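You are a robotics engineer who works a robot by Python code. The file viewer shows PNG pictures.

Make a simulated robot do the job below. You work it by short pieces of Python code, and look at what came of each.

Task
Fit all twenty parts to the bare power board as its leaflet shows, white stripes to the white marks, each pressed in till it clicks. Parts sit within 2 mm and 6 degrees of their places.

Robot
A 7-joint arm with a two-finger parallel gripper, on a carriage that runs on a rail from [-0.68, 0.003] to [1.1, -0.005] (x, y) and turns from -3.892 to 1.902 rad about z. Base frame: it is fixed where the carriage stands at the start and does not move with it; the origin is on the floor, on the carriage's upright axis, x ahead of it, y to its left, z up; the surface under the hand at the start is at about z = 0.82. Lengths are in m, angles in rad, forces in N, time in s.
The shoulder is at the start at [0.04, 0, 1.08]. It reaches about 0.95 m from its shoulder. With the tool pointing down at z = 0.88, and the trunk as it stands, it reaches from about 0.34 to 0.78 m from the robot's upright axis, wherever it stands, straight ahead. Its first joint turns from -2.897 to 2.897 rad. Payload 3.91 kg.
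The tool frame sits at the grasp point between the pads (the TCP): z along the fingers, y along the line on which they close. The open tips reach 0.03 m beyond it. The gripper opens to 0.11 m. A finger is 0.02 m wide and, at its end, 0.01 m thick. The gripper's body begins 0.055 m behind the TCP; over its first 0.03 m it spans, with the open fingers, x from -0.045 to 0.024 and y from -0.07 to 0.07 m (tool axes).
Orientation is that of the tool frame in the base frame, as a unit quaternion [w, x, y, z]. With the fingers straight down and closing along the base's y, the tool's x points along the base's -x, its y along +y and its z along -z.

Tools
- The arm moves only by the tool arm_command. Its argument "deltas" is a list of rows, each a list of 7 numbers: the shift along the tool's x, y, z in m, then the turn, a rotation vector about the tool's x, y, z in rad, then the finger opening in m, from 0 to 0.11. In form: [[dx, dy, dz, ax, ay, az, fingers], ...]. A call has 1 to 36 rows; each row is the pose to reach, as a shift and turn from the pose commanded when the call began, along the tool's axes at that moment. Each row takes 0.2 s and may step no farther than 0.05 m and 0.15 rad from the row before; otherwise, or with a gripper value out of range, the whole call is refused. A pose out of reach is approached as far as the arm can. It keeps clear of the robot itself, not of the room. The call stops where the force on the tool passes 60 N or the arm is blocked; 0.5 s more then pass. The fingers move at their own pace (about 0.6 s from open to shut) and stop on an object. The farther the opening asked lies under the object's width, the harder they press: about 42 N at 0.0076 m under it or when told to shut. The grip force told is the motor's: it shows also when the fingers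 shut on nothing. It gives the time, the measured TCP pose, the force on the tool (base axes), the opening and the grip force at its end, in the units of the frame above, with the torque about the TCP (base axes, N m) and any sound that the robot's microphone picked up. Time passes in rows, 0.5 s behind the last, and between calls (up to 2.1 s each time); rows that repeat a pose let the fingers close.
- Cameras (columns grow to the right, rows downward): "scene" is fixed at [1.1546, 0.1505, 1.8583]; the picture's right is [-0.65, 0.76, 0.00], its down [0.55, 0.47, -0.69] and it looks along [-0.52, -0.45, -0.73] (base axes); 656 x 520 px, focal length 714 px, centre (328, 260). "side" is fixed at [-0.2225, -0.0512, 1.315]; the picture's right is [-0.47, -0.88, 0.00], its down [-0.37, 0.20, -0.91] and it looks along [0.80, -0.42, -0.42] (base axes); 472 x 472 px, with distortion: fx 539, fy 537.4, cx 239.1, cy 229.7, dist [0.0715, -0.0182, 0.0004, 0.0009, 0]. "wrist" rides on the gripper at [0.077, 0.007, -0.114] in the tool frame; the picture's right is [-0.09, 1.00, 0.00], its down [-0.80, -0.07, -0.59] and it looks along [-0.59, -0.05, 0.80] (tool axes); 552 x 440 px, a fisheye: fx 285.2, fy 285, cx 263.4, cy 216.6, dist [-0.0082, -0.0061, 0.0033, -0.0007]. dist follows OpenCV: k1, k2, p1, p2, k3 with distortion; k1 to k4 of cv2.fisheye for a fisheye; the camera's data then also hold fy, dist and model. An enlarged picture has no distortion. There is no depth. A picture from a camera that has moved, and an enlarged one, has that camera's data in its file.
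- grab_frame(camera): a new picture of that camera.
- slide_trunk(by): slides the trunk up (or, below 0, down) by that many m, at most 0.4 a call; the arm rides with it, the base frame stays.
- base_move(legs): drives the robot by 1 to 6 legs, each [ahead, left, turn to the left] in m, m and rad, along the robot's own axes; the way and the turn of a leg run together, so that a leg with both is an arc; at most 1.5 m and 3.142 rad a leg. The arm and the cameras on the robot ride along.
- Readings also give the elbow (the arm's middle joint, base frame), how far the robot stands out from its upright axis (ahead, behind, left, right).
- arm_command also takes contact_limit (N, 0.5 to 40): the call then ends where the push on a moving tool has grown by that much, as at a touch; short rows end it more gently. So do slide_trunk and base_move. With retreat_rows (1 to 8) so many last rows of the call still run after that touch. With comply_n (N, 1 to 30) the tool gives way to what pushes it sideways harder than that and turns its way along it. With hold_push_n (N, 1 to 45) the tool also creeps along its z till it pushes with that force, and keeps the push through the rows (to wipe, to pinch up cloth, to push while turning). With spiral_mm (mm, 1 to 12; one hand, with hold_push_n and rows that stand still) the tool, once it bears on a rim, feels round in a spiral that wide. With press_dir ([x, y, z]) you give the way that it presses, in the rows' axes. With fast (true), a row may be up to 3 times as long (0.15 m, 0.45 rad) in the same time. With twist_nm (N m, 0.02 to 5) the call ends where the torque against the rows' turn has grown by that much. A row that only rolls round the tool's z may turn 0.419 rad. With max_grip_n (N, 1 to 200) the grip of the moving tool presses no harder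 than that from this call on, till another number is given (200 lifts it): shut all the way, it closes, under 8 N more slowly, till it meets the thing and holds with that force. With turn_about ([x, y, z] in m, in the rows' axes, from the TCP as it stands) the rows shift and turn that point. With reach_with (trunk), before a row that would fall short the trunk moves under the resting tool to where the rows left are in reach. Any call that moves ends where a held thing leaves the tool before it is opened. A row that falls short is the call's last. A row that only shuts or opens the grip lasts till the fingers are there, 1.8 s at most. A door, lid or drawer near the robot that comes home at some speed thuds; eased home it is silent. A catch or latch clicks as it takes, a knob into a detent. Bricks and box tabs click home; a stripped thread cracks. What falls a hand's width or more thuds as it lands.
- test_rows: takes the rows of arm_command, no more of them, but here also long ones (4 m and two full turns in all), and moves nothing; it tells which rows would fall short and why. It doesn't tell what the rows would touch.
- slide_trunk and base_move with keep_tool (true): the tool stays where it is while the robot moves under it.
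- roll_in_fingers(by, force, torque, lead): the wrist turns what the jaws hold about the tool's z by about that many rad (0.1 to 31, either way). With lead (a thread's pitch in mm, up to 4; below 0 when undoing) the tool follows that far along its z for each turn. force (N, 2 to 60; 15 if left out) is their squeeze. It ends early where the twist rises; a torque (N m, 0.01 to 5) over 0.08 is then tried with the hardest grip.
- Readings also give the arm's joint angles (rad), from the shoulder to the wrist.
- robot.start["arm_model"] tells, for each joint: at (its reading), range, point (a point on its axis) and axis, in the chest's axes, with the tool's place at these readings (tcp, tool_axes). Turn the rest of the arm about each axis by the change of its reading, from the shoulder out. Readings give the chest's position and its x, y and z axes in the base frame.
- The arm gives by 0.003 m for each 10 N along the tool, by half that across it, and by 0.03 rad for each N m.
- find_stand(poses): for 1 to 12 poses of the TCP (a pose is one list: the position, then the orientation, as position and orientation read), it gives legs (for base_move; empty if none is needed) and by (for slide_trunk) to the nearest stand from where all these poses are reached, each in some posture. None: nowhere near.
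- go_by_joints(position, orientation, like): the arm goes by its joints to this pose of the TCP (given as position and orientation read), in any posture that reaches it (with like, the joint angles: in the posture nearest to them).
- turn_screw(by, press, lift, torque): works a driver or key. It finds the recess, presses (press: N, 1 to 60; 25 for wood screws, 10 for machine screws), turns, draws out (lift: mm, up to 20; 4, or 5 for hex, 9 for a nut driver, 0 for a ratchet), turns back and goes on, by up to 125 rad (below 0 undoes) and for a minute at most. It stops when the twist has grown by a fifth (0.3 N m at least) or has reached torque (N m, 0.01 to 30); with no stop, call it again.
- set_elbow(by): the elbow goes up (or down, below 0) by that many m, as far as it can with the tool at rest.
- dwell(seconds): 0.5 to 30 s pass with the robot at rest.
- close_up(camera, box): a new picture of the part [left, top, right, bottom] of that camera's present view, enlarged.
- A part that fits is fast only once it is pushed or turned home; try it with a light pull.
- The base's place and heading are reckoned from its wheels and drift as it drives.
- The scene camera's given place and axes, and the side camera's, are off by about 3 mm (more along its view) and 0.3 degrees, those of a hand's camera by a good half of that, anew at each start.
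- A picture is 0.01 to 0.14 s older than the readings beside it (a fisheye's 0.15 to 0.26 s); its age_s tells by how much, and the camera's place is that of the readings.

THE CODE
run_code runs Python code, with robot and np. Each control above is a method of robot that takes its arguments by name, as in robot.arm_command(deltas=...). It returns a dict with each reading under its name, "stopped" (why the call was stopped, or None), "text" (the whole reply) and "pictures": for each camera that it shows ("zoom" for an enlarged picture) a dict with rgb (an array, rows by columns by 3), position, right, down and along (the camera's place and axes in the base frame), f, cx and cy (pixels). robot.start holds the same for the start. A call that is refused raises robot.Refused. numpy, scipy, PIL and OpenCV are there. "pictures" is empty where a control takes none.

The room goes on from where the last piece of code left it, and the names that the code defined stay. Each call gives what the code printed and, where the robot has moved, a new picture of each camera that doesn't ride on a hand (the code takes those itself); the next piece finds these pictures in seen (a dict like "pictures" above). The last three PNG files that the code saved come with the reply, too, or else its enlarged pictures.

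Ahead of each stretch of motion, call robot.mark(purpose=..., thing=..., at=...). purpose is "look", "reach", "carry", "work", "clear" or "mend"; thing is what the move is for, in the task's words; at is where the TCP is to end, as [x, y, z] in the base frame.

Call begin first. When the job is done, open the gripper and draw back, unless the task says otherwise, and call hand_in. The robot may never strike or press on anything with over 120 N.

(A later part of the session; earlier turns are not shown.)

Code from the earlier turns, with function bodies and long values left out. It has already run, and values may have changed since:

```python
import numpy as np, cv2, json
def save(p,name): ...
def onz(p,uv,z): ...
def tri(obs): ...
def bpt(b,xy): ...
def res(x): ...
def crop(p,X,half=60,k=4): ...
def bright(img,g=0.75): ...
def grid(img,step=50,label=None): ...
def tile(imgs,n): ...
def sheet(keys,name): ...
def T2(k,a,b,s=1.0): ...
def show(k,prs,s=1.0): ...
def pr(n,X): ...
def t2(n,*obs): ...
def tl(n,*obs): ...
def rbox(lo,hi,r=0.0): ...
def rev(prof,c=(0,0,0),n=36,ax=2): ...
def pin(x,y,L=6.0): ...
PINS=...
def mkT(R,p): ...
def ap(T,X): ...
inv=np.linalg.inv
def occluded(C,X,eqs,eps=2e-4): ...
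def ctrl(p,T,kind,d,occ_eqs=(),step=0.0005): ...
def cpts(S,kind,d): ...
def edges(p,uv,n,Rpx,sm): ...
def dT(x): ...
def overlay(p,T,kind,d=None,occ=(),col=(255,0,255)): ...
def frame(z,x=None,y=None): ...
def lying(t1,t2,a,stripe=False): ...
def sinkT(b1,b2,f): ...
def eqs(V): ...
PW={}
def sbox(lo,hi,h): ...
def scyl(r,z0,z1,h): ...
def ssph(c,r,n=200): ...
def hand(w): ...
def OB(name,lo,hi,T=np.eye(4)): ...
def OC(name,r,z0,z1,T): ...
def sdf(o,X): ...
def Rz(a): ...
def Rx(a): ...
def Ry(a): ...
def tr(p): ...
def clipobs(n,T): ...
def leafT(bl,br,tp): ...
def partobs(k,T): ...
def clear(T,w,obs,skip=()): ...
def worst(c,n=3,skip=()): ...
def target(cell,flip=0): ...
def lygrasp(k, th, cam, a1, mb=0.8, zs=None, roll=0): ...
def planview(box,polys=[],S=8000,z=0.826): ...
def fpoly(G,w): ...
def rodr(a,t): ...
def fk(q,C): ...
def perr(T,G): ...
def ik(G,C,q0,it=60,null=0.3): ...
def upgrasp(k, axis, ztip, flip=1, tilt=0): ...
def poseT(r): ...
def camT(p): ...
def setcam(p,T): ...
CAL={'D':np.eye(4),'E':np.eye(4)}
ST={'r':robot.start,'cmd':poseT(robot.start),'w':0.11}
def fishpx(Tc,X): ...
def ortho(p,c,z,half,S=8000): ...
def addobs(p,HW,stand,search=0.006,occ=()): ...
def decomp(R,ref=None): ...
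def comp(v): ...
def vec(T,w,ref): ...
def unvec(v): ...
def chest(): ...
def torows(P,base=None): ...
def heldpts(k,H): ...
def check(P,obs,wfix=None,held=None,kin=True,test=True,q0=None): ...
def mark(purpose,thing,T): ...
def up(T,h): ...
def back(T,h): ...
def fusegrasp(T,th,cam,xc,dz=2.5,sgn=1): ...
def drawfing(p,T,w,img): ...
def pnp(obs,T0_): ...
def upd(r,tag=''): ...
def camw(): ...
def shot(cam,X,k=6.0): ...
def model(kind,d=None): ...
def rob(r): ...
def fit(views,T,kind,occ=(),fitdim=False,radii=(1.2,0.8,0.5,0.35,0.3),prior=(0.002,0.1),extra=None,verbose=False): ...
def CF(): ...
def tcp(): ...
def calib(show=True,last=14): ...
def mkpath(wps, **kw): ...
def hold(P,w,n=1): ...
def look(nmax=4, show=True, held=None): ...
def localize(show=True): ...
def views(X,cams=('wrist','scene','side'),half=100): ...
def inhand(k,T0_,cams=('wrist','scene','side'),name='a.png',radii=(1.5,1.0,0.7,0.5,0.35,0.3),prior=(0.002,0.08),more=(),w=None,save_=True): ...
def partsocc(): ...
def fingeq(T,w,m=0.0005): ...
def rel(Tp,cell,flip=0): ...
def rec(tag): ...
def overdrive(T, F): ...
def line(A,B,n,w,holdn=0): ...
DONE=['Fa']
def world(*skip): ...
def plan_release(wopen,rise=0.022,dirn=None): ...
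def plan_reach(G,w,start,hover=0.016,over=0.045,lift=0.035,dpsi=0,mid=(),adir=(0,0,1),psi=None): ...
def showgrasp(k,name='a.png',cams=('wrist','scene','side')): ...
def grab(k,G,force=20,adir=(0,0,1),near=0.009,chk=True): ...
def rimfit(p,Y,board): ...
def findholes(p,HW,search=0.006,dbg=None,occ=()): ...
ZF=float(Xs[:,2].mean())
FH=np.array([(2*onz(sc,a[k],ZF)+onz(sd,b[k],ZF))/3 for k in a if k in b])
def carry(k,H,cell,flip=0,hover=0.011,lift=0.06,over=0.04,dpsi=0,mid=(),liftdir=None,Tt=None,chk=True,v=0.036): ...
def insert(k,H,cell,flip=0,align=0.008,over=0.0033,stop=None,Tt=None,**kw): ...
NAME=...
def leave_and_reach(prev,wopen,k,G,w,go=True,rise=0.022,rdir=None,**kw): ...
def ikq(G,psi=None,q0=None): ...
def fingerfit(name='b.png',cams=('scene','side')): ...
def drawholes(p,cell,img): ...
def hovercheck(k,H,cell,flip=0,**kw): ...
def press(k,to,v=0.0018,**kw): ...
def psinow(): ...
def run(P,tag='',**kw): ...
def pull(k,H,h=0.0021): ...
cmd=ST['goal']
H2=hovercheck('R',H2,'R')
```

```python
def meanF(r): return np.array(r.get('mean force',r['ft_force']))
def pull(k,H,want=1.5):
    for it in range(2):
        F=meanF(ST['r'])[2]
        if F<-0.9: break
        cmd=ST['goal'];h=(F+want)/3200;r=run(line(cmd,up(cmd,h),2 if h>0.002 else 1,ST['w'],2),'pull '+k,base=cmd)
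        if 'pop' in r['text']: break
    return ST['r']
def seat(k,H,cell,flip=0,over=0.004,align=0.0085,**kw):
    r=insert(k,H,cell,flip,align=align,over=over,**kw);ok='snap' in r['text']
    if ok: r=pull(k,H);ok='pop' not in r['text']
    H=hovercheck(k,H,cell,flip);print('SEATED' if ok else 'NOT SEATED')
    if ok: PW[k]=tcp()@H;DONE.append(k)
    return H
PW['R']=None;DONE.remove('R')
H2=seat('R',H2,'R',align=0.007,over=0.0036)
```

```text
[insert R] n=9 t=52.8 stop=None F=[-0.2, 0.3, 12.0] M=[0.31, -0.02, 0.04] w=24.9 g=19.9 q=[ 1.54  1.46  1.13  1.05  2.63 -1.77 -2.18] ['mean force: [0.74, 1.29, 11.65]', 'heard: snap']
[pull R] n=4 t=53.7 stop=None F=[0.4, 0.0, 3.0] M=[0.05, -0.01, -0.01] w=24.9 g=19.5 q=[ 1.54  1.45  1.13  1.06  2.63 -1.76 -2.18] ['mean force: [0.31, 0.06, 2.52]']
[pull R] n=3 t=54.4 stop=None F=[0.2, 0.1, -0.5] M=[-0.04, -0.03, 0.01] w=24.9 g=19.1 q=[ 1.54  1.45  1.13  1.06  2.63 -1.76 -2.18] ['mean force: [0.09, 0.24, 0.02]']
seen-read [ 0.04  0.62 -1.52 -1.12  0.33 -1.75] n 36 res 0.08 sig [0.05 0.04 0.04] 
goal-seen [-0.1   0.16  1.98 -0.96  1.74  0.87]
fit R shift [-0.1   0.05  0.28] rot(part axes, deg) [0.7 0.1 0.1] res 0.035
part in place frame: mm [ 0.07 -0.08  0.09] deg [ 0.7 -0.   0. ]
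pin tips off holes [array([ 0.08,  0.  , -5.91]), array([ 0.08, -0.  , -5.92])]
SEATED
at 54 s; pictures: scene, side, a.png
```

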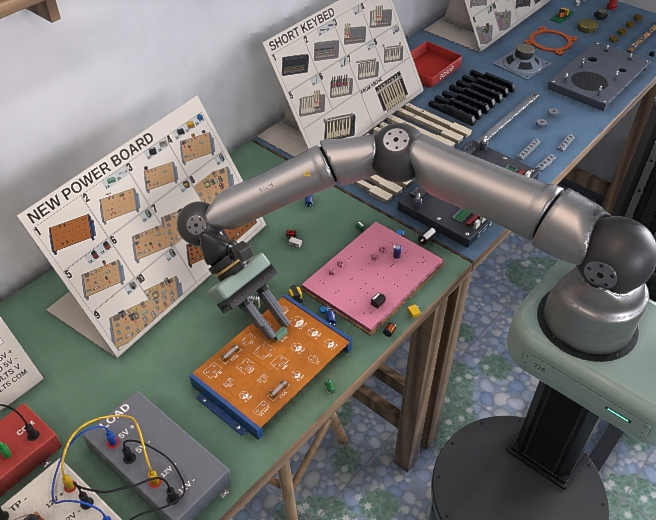

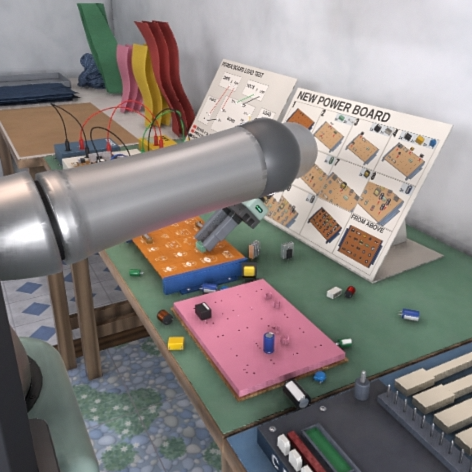

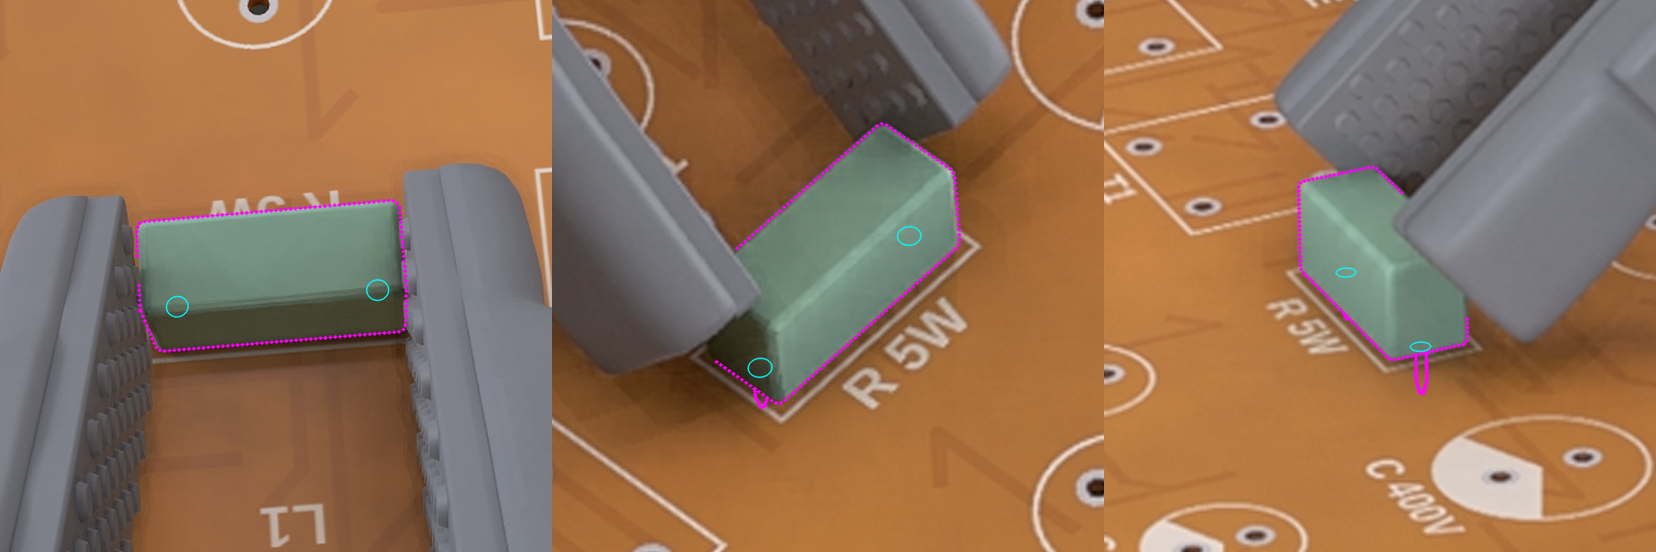

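```python
def pull(k,H,want=2.2):
    F=meanF(ST['r'])[2];cmd=ST['goal'];h=(F+want)/2300
    return run(line(cmd,up(cmd,h),3 if h>0.004 else 2,ST['w'],2),'pull '+k,base=cmd)
k='AC';G=upgrasp(k,1,5,flip=-1)
leave_and_reach('R',0.031,k,G,0.026,psi=-3.1,hover=0.016)
```

```text
24 rows; board:4.2@0 AC:6.7@21 foam:22.1@21 Sb*:29.5@0 L1:31.4@21 foambase:32.4@21 table:34.1@0
  ik err 0.0 margin 0.19 joint/row (np.int64(6), 3) [ 1.92  0.61  0.85  2.33  2.23 -0.58 -0.37]
  test: every row is in reach
[release] n=3 t=55.7 stop=None F=[-0.1, -0.7, 0.4] M=[0.0, 0.02, 0.0] w=31.1 g=0.0 q=[ 1.55  1.42  1.15  1.08  2.64 -1.78 -2.15] []
[to AC] n=21 t=59.9 stop=None F=[0.7, 0.4, -0.2] M=[0.04, -0.01, 0.03] w=26.1 g=0.1 q=[ 1.87  0.57  0.78  2.33  2.33 -0.54 -0.46] ['mean force: [0.09, 0.17, -0.18]']
seen-read [-0.24 -2.13 -1.03 -0.24 -0.02 -0.7 ] n 8 res 0.1 sig [0.12 0.09 0.23] 
goal-seen [ 0.49  2.19  2.38 -3.53  5.73 -3.43]
at 60 s; pictures: scene, side, a.png
```

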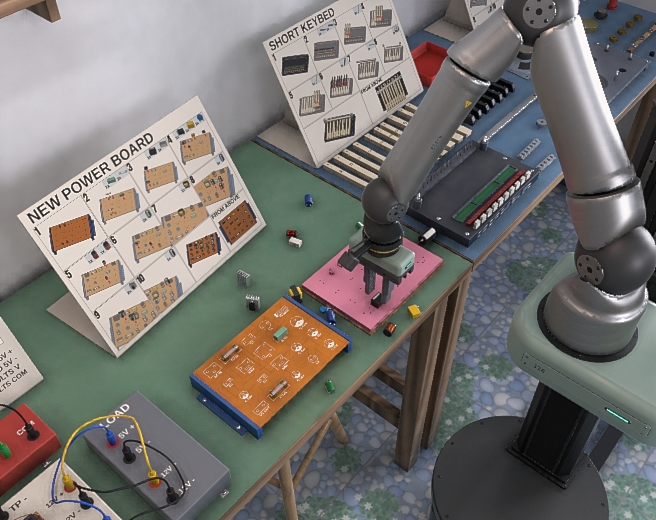

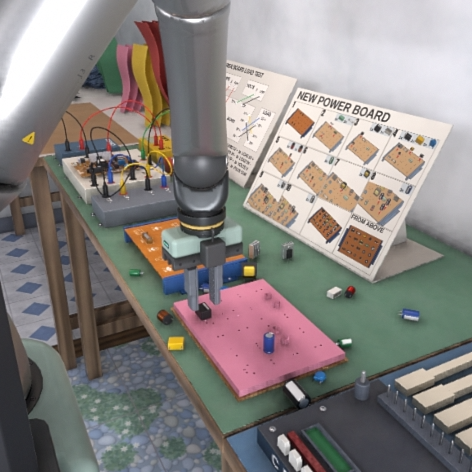

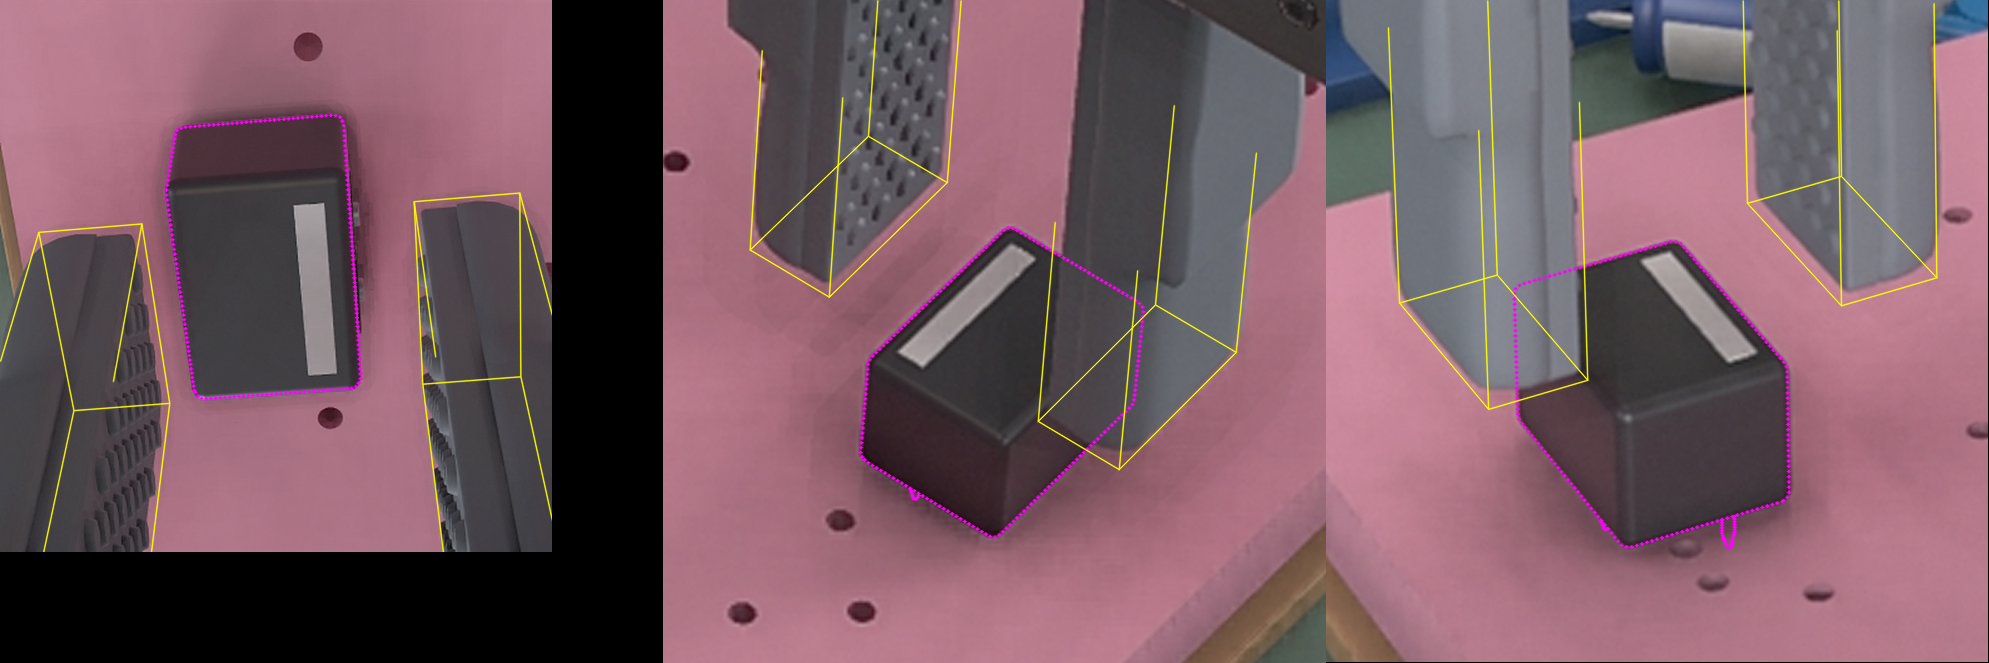

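```python
CAL['tipc']=CAL['tipc']-CF()[:3,2]*0.0007
Tk=grab('AC',G,force=25)
Tp=inhand('AC',Tk,name='b.png');H=inv(tcp())@Tp
P,Gp=carry('AC',H,'AC',0,hover=0.012,lift=0.05,over=0.03)
```

```text
5 rows; foam:6.1@3 foambase:16.4@3 table:19.9@3 L1:21.9@3 CX:31.7@3 Bb:63.1@3 CYb:64.2@3
[grip AC] n=6 t=62.0 stop=None F=[-1.5, -3.9, 4.9] M=[0.1, -0.11, -0.05] w=17.5 g=23.0 q=[ 1.8   0.57  0.71  2.35  2.26 -0.48 -0.38] ['mean force: [-0.03, -1.54, 1.07]']
seen-read [-0.78 -2.36 -2.87  2.73  0.19  0.64] n 9 res 0.57 sig [0.1  0.11 0.22] 
goal-seen [-0.26 -0.54 -1.33 14.81 -2.98  1.45]
fit AC shift [ 0.18 -0.1   0.01] rot(part axes, deg) [-1.4  0.8  0. ] res 0.067
17 rows; held-foam:4.1@0 held-board:6.0@14 held-clip:13.9@14 held-foambase:14.4@0 held-Fa:16.2@14 foam:16.2@0 held-rail:17.3@14
  ik err 0.0 margin 0.23 joint/row (np.int64(4), 0) [ 1.25  1.1   0.88  1.28  2.29 -1.15 -0.31]
  test: every row is in reach
at 62 s; pictures: scene, side, b.png
```

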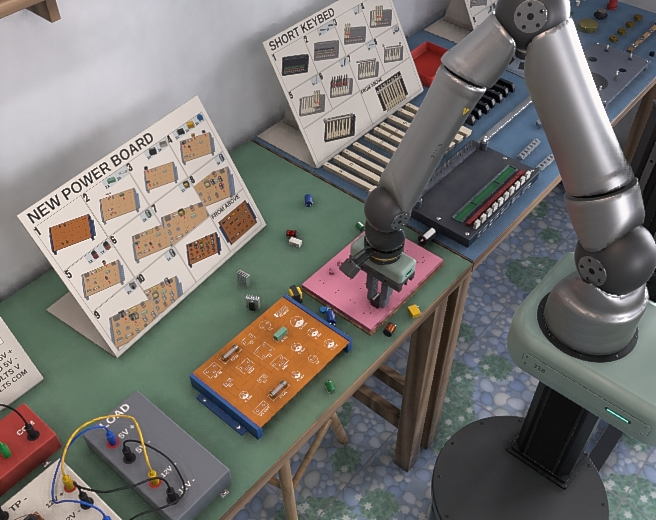

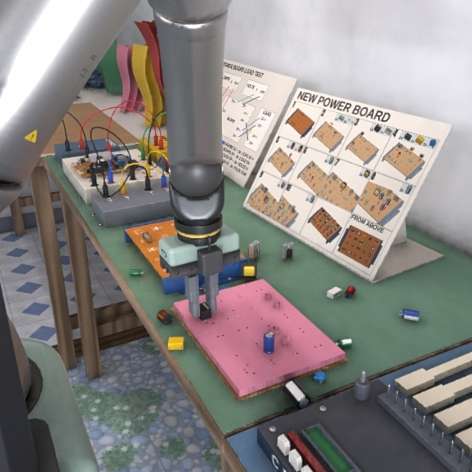

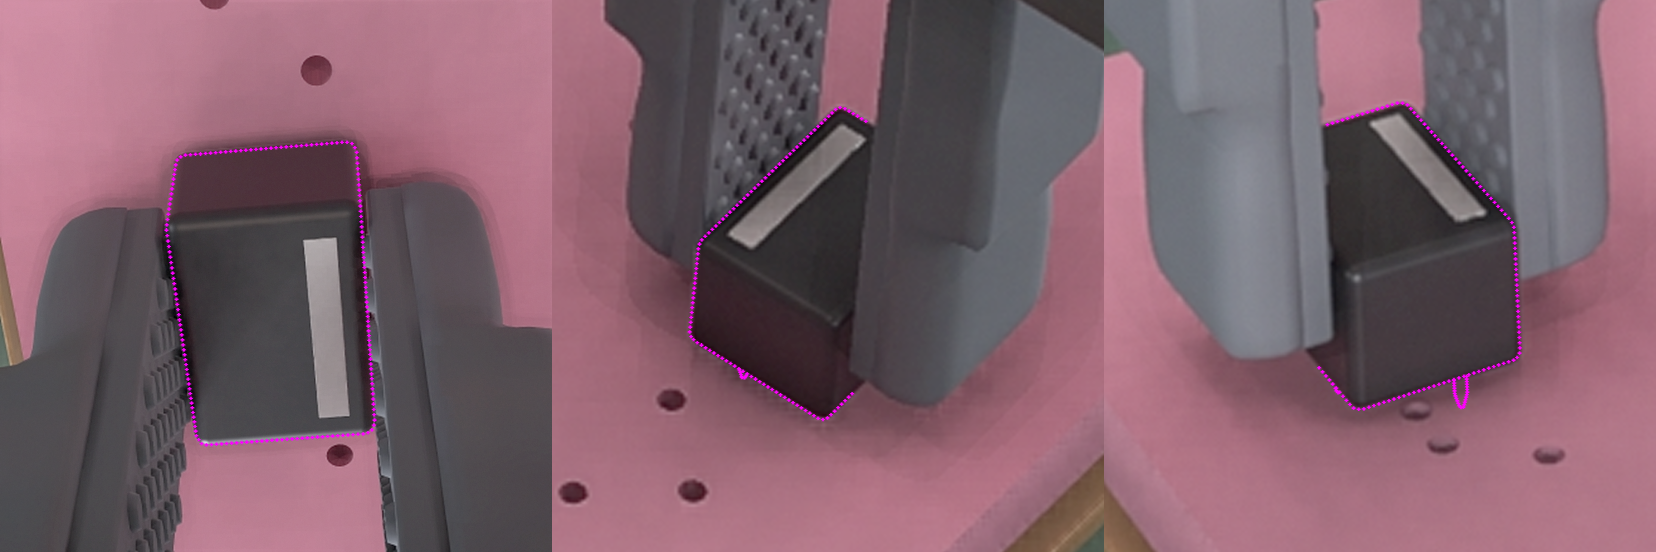

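```python
def carry(k,H,cell,flip=0,hover=0.012,lift=0.06,over=0.04,dpsi=0,mid=(),liftdir=(0,0,1),Tt=None,chk=True,v=0.036,slow=0,psi=None):
    Gp=(target(cell,flip) if Tt is None else Tt)@inv(H);T=tcp();psi=decomp(Gp[:3,:3],psinow()+dpsi if psi is None else psi)[2];ld=np.array(liftdir,float)
    wps=([dict(T=tr(ld*slow)@T,r=0.001,v=0.004)] if slow else [])+[dict(T=tr(ld*lift)@T,r=lift*0.6)]+list(mid)+[dict(T=up(Gp,over+hover),psi=psi,r=over*0.8),dict(T=up(Gp,hover),v=0.016)]
    P=mkpath(wps,vend=0.0012,v0=0.003,v=v);P=hold(P,P[-1,6],2)
    if chk: check(P,world(),wfix=ST['r']['gripper_width'],held=(k,H))
    return P,Gp
P,Gp=carry('AC',H,'AC',0,hover=0.012,lift=0.05,over=0.03,slow=0.008)
mark('carry',NAME['AC'],Gp);r=run(P,'carry AC')
H=hovercheck('AC',H,'AC')
save(tile([shot('scene',(0.40,-0.36,ZF))['rgb'],shot('side',(0.40,-0.36,ZF))['rgb']],2),'b.png')
```

```text
18 rows; held-foam:-1.1@0 held-board:6.0@15 held-foambase:9.2@0 foam:11.0@0 held-table:12.7@0 held-clip:13.9@15 held-Fa:16.2@15
  ik err 0.0 margin 0.23 joint/row (np.int64(4), 0) [ 1.25  1.1   0.88  1.28  2.29 -1.15 -0.31]
  test: every row is in reach
[carry AC] n=18 t=63.4 stop=stopped in row 6: the held thing left the tool; the commanded pose is now the measured one F=[0.4, 0.0, 0.1] M=[-0.02, 0.03, 0.02] w=0.0 g=13.7 q=[ 1.91  0.51  0.85  2.33  2.4  -0.58 -0.5 ] ['stopped in row 6: the held thing left the tool; the commanded pose is now the measured one']
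no holes seen
fit AC shift [-0.05  0.14  2.15] rot(part axes, deg) [-1.1 -1.5 -3.3] res 0.024
part in place frame: mm [-304.62  116.27   25.73] deg [-1.8 -1.8 -2.2]
pin tips off holes [array([-304.6 ,  115.78,   20.13]), array([-304.58,  116.38,   19.6 ]), array([-304.24,  116.07,   19.58])]
at 64 s; pictures: scene, side, a.png, b.png
```

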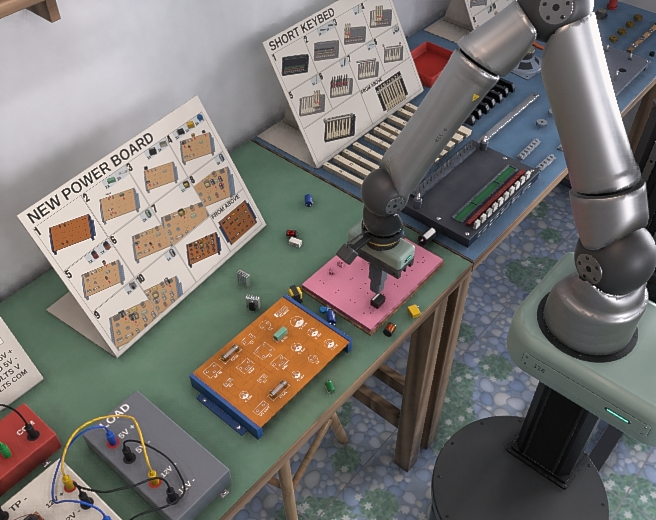

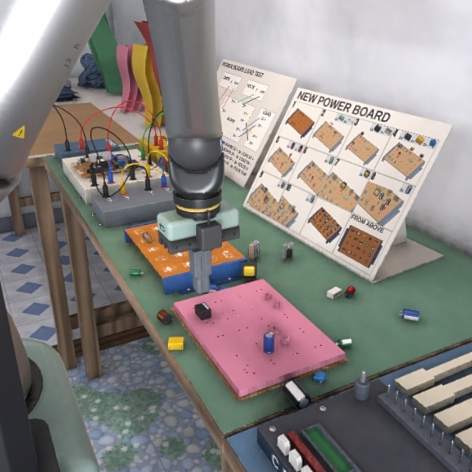

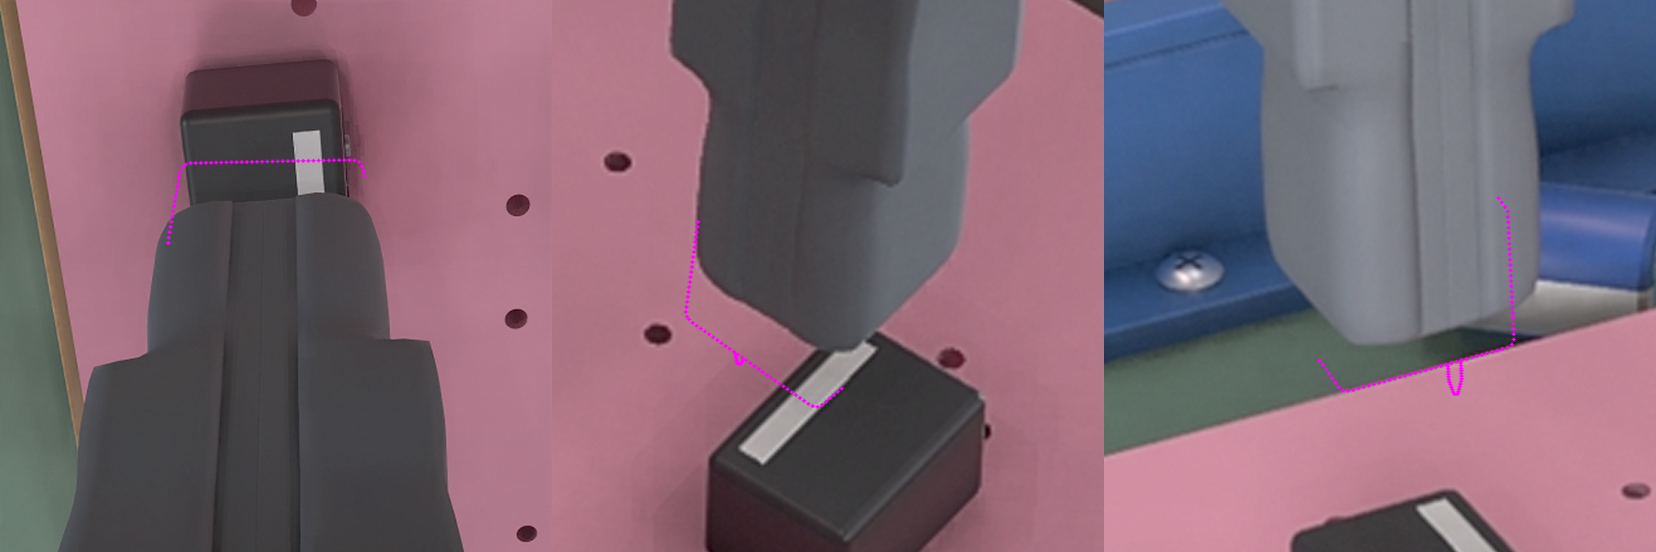

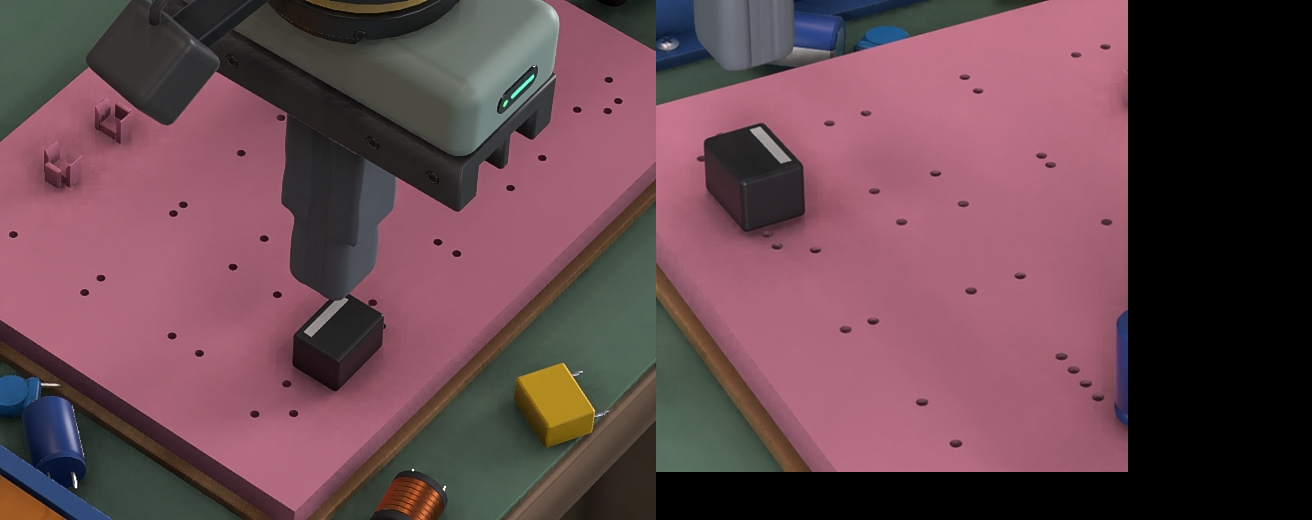

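```python
ST['psi']=-3.13;ST['w']=0.0
n=look(nmax=6)
X=ap(Tk,(0,0,0.006));vs=views(X)
Tp,d,e=fit(vs[1:],Tk,'AC',fingeq(tcp(),0.001));print('AC moved',perr(Tk,Tp)*1000)
p=shot('scene',(0.37,-0.38,ZF));o=findholes(p,FH,0.003,occ=fingeq(tcp(),0.001,0.004));print('foam',len(o),np.median([onz(p,uv,ZF)-X for X,uv in o],0)*1000)
PW['AC']=Tp
save(tile([bright(v['rgb'],0.5) for v in vs],3),'a.png')
```

```text
no holes seen
AC moved [ 0.3274  0.0362 -0.1396  0.2128 42.2457  1.0204]
foam 15 [ 0.0218  0.0179 -0.    ]
at 64 s; pictures: a.png
```

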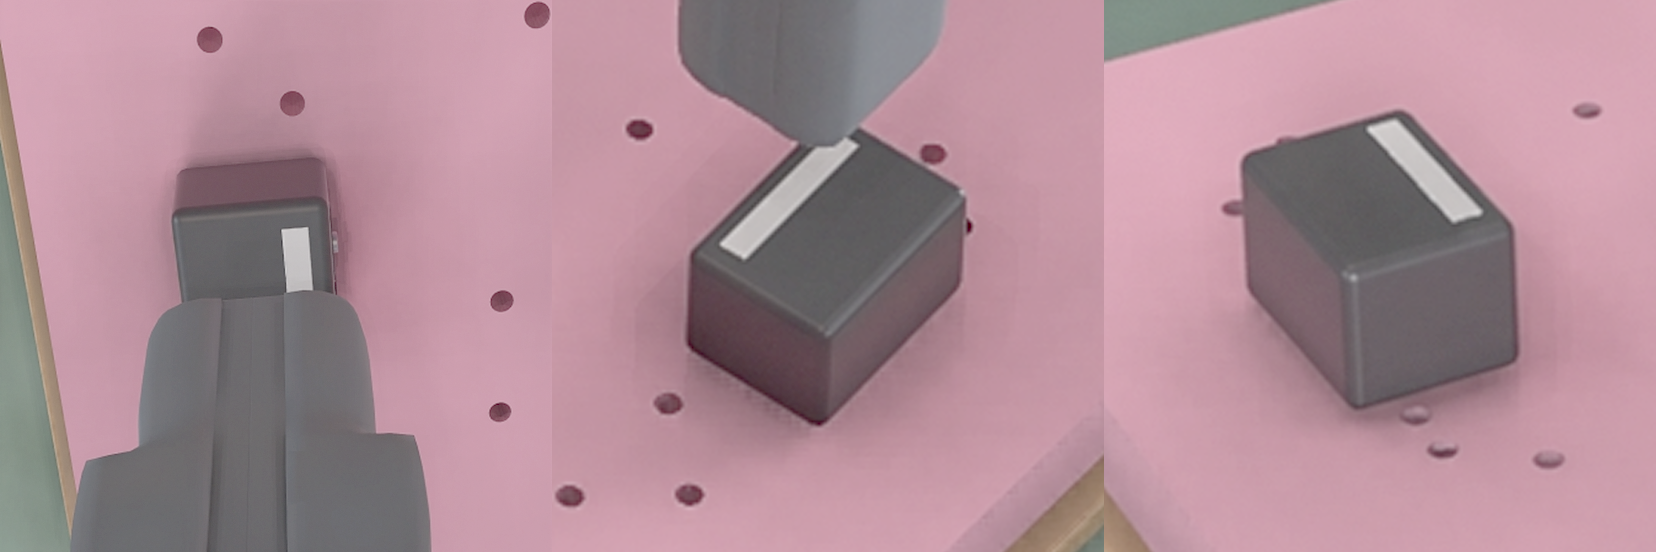

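```python
G=upgrasp('AC',1,2.0,flip=-1);mark('mend',NAME['AC'],G)
print((tcp()[:3,3]-G[:3,3])*1000)
s=vec(tcp(),0.026,psinow())
P=np.vstack([s,mkpath([dict(T=up(G,0.017),w=0.026,v=0.008)],start=s,vend=0.0012)]);P=hold(P,0.026,2)
r=run(P,'back to AC');look(nmax=6);showgrasp('AC')
```

```text
[ 7.0043  0.9992 43.0174]
[back to AC] n=7 t=66.7 stop=None F=[-0.4, 0.0, 0.3] M=[-0.01, 0.02, 0.0] w=26.2 g=0.0 q=[ 1.85  0.56  0.76  2.33  2.31 -0.53 -0.44] ['mean force: [0.11, 0.07, -0.07]']
seen-read [-1.55 -0.08 -1.44  0.89  1.19  0.21] n 9 res 0.11 sig [0.1  0.09 0.22] 
goal-seen [ 1.41  1.6   0.05  7.05 -2.78  4.41]
at 67 s; pictures: scene, side, a.png
```

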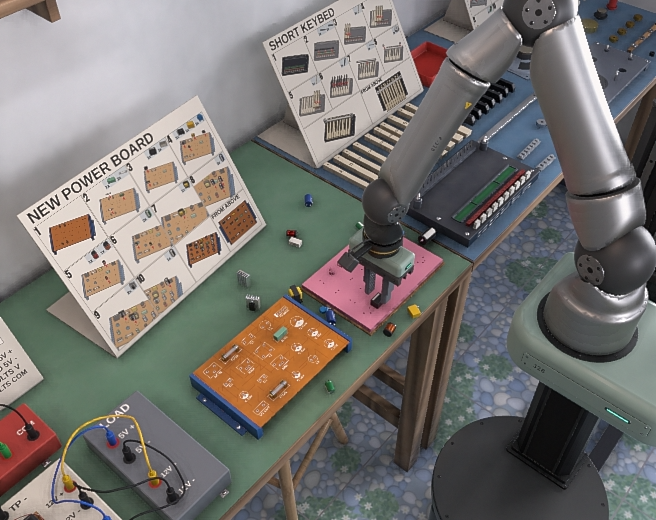

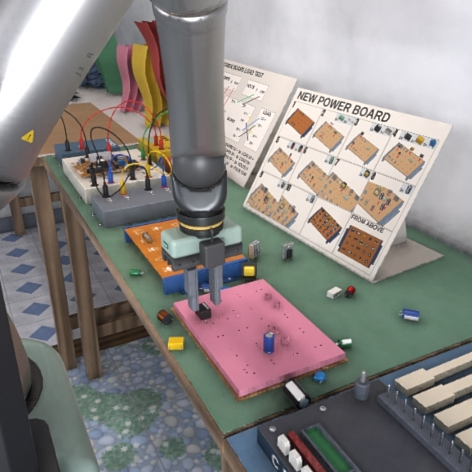

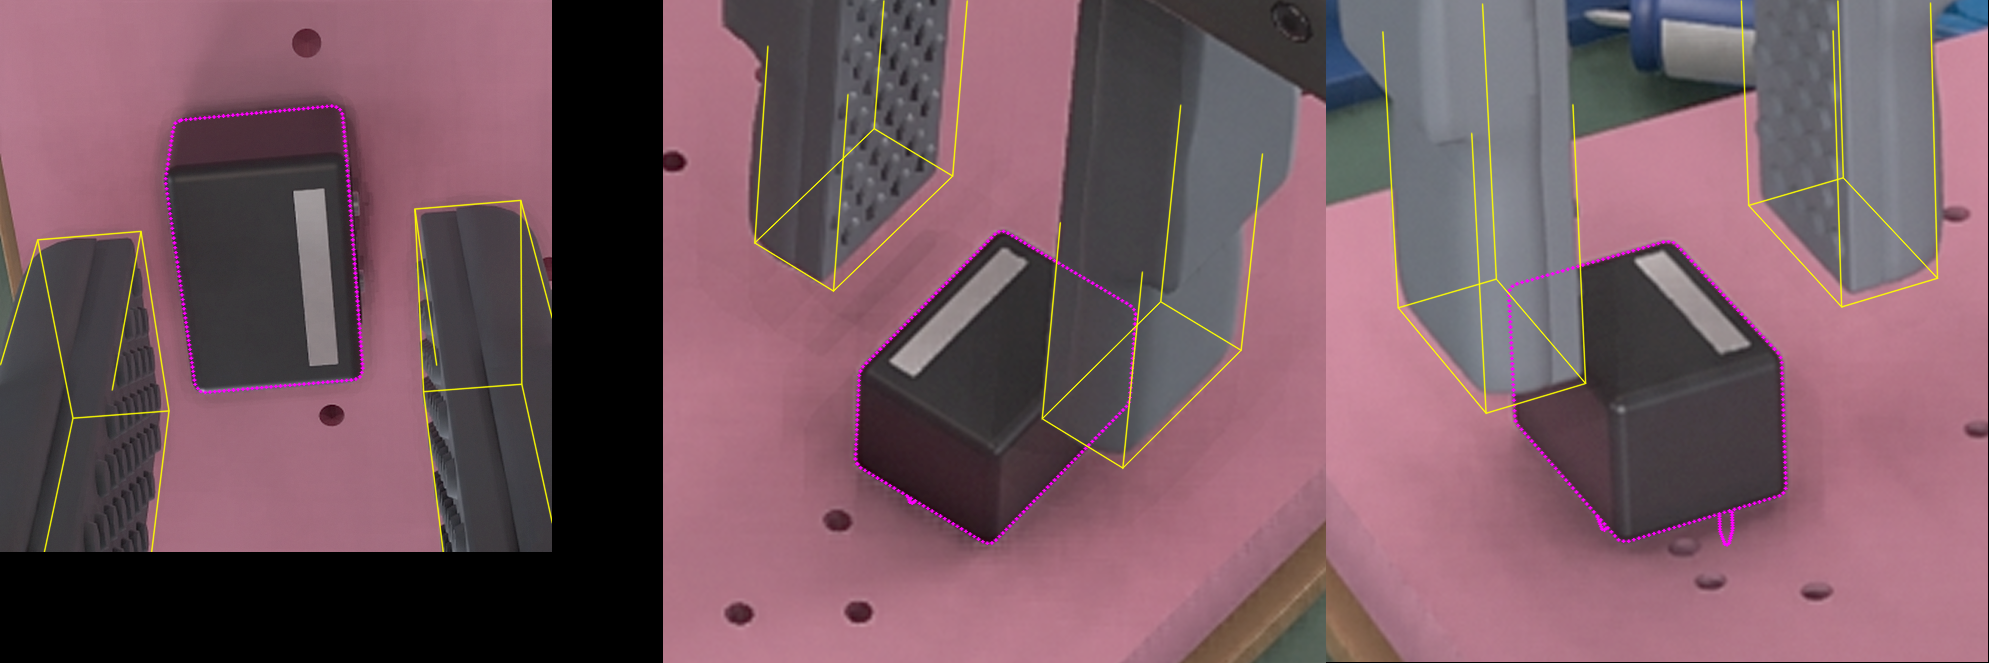

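```python
Tk=grab('AC',G,force=200,chk=False)
Tp=inhand('AC',Tk,save_=False);H=inv(tcp())@Tp
cmd=ST['goal'];r=run(line(cmd,up(cmd,0.007),4,0,3),'draw AC',base=cmd)
look(held=('AC',H));Tp=inhand('AC',Tk);print('AC',(Tp[:3,3]-Tk[:3,3])*1000,'in hand',((inv(tcp())@Tp)[:3,3]-H[:3,3])*1000)
```

```text
[grip AC] n=6 t=68.2 stop=None F=[1.0, 6.9, 12.0] M=[0.45, -0.07, -0.07] w=16.7 g=42.2 q=[ 1.8   0.6   0.7   2.34  2.26 -0.49 -0.39] ['mean force: [0.13, -0.52, 1.47]']
seen-read [-0.01 -1.91 -1.94  1.54  0.    2.43] n 9 res 0.17 sig [0.1  0.06 0.19] 
goal-seen [-0.71  0.17  0.6  -0.51 -1.71 -1.92]
fit AC shift [ 0.06 -0.25 -0.19] rot(part axes, deg) [-1.2 -0.3 -0.1] res 0.059
[draw AC] n=7 t=69.7 stop=None F=[-2.5, -11.0, -24.0] M=[-1.18, 0.34, -0.37] w=16.8 g=42.3 q=[ 1.8   0.59  0.71  2.34  2.26 -0.5  -0.4 ] ['mean force: [1.04, -1.34, -16.03]']
seen-read [-0.88 -2.32 -2.52  2.54 -0.98  0.49] n 9 res 0.57 sig [0.11 0.1  0.2 ] 
goal-seen [-0.17  0.05  6.41 -2.19 -2.9  -3.22]
fit AC shift [ 0.14 -0.13 -0.11] rot(part axes, deg) [-0.6 -0.6 -0. ] res 0.066
AC [ 0.1375 -0.1288 -0.1069] in hand [0.6477 0.071  1.1079]
at 70 s; pictures: scene, side, a.png
```

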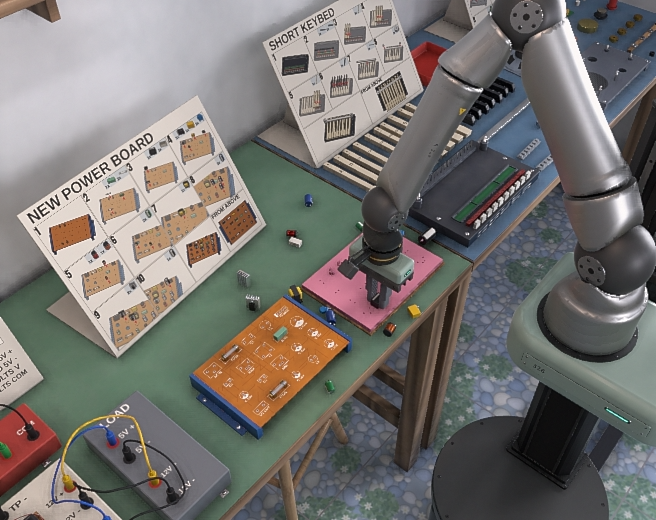

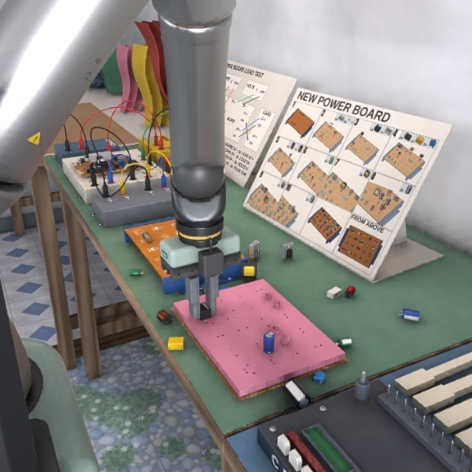

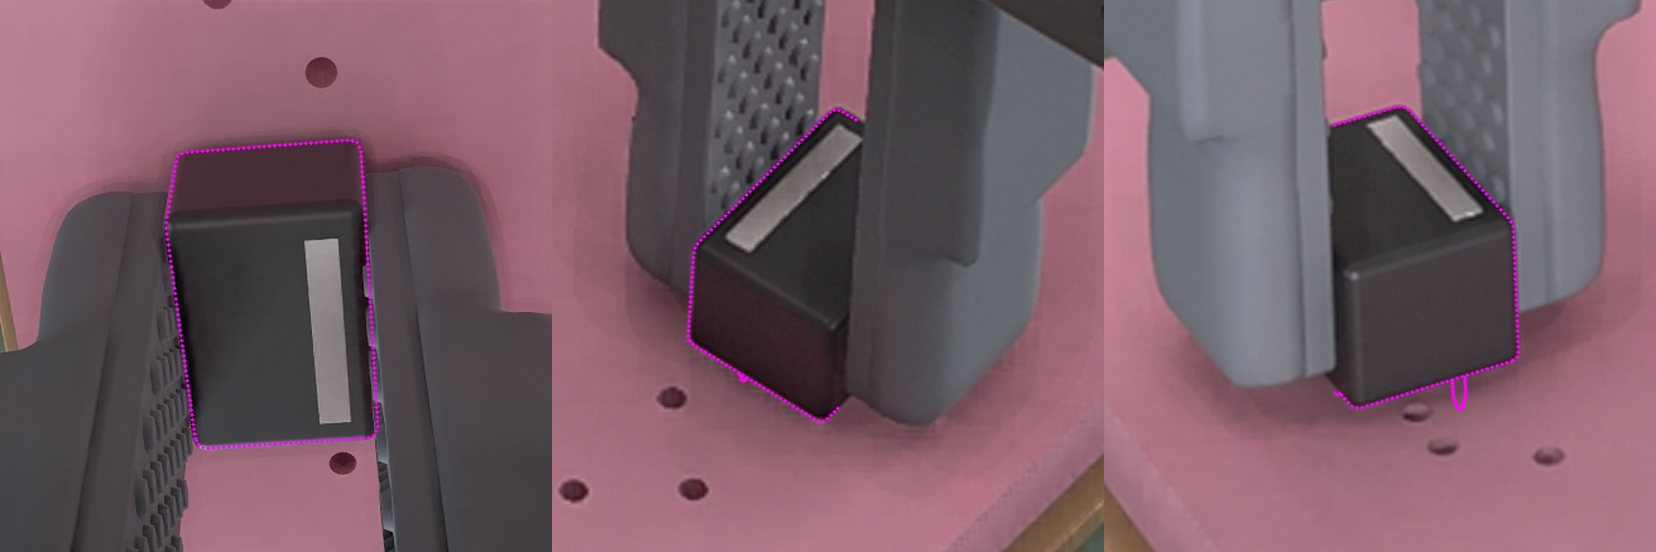

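```python
cmd=ST['goal'];r=run(line(cmd,up(cmd,0.006),4,0,4),'draw AC',base=cmd)
look(held=('AC',H));Tp=inhand('AC',Tk);print('AC',(Tp[:3,3]-Tk[:3,3])*1000,'in hand',((inv(tcp())@Tp)[:3,3]-H[:3,3])*1000)
```

```text
[draw AC] n=8 t=71.4 stop=None F=[3.8, 4.2, -24.3] M=[0.97, -0.38, -0.09] w=16.8 g=42.7 q=[ 1.83  0.58  0.74  2.34  2.29 -0.51 -0.42] ['mean force: [1.68, -1.07, -26.05]']
seen-read [-0.56 -1.85 -2.54  0.13 -0.44 -0.3 ] n 9 res 0.27 sig [0.1  0.07 0.2 ] 
goal-seen [-0.4   0.3   7.   -5.49 -0.76  0.54]
fit AC shift [ 0.15 -0.19  0.56] rot(part axes, deg) [-0.6  2.3  0.5] res 0.059
AC [ 0.1516 -0.1884  0.561 ] in hand [0.3679 0.0066 5.8529]
at 71 s; pictures: scene, side, a.png
```

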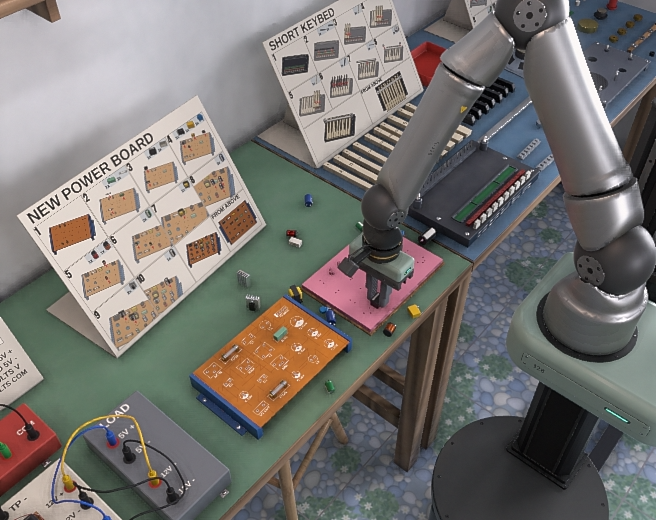

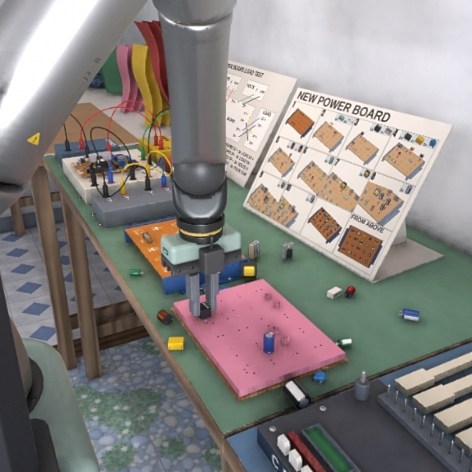

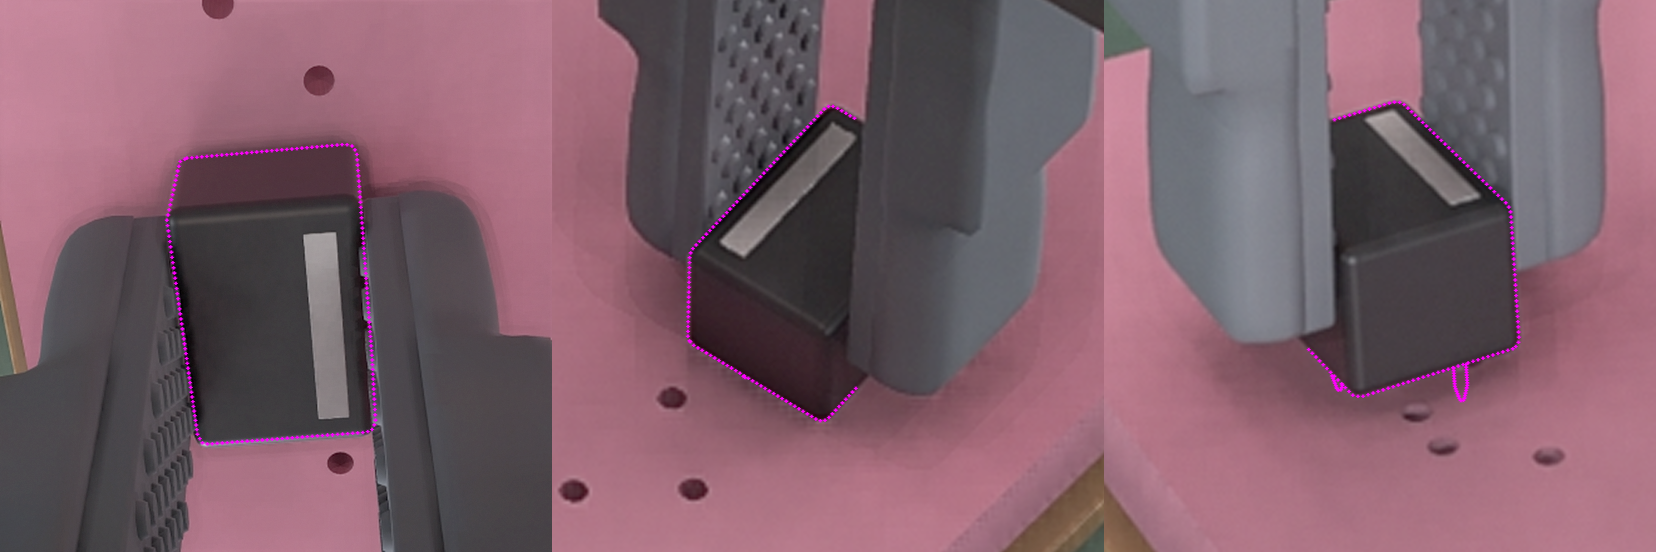

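```python
Hn=inv(tcp())@Tp;T1_=Tp.copy();a0=np.degrees(np.arctan2(Tp[0,2],Tp[2,2]));print('tilt',a0,Tp[:3,3]*1000)
def rotabout(p,R): return tr(p)@mkT(R,(0,0,0))@tr(-np.array(p))
def acpose(a):
    piv=ap(T1_,(0.008,-0.004,-0.0037));T=T1_;b=a0
    while b<a:
        e=ap(T,(0.0117,0,0.0002));T=rotabout(piv if e[2]>ZF else e,Ry(np.radians(min(0.5,a-b))))@T;b+=0.5
    return T
psi=psinow();P=[]
for a,lead in[(a0,0),(7,0.3),(11,0.6),(15,1.0),(19,1.5),(23,2.0),(27,2.0)]:
    P.append(vec(tr((lead/1000,0,0))@acpose(a)@inv(Hn),0,psi))
P=hold(np.array(P),0,2)
check(P,world('AC'),wfix=0.017,kin=False)
cmd=ST['goal'];mark('mend',NAME['AC'],unvec(P[-1]));r=run(P,'lever AC',base=cmd)
look(held=('AC',Hn));Tp=inhand('AC',tcp()@Hn,radii=(3,2.5,2,1.5,1,0.6,0.4,0.3),prior=(0.004,0.2))
def acrep(Tp): print('tilt',np.degrees(np.arctan2(Tp[0,2],Tp[2,2])).round(1),'tips',[((ap(Tp,(x/1000,y/1000,-0.006))-[0,0,ZF])*1000).round(1) for x,y in PINS['AC']],'slip',(perr(Hn,inv(tcp())@Tp)*1000).round(1))
acrep(Tp)
```

```text
tilt 3.619869123511357 [ 430.5321 -334.5452  836.3496]
9 rows; foam:7.7@6 foambase:18.0@6 table:21.5@6 L1:25.0@6 CX:36.4@0 Bb:59.3@6 CYb:62.8@6
  test: every row is in reach
[lever AC] n=9 t=73.5 stop=None F=[-13.8, 0.2, 0.1] M=[0.15, 0.26, -0.22] w=16.7 g=42.0 q=[ 1.46  0.66  0.59  2.18  2.23 -0.93 -0.18] ['mean force: [-13.16, 0.4, -0.32]']
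seen-read [-1.53 -2.46 -1.7   3.93 -2.23 -2.71] n 14 res 0.22 sig [0.05 0.05 0.1 ] 
goal-seen [  5.3    0.03   0.4   -2.14 -14.96  -0.2 ]
fit AC shift [ 2.47  0.03 -2.46] rot(part axes, deg) [ -0.3 -17.6  -0.3] res 0.048
tilt 10.2 tips [array([ 438. , -338.3,   -4.9]), array([ 422.2, -338.7,   -2. ]), array([ 429.9, -329.5,   -3.4])] slip [  3.3   0.    1.2  -2.6 307.7  -0.1]
at 73 s; pictures: scene, side, a.png
```

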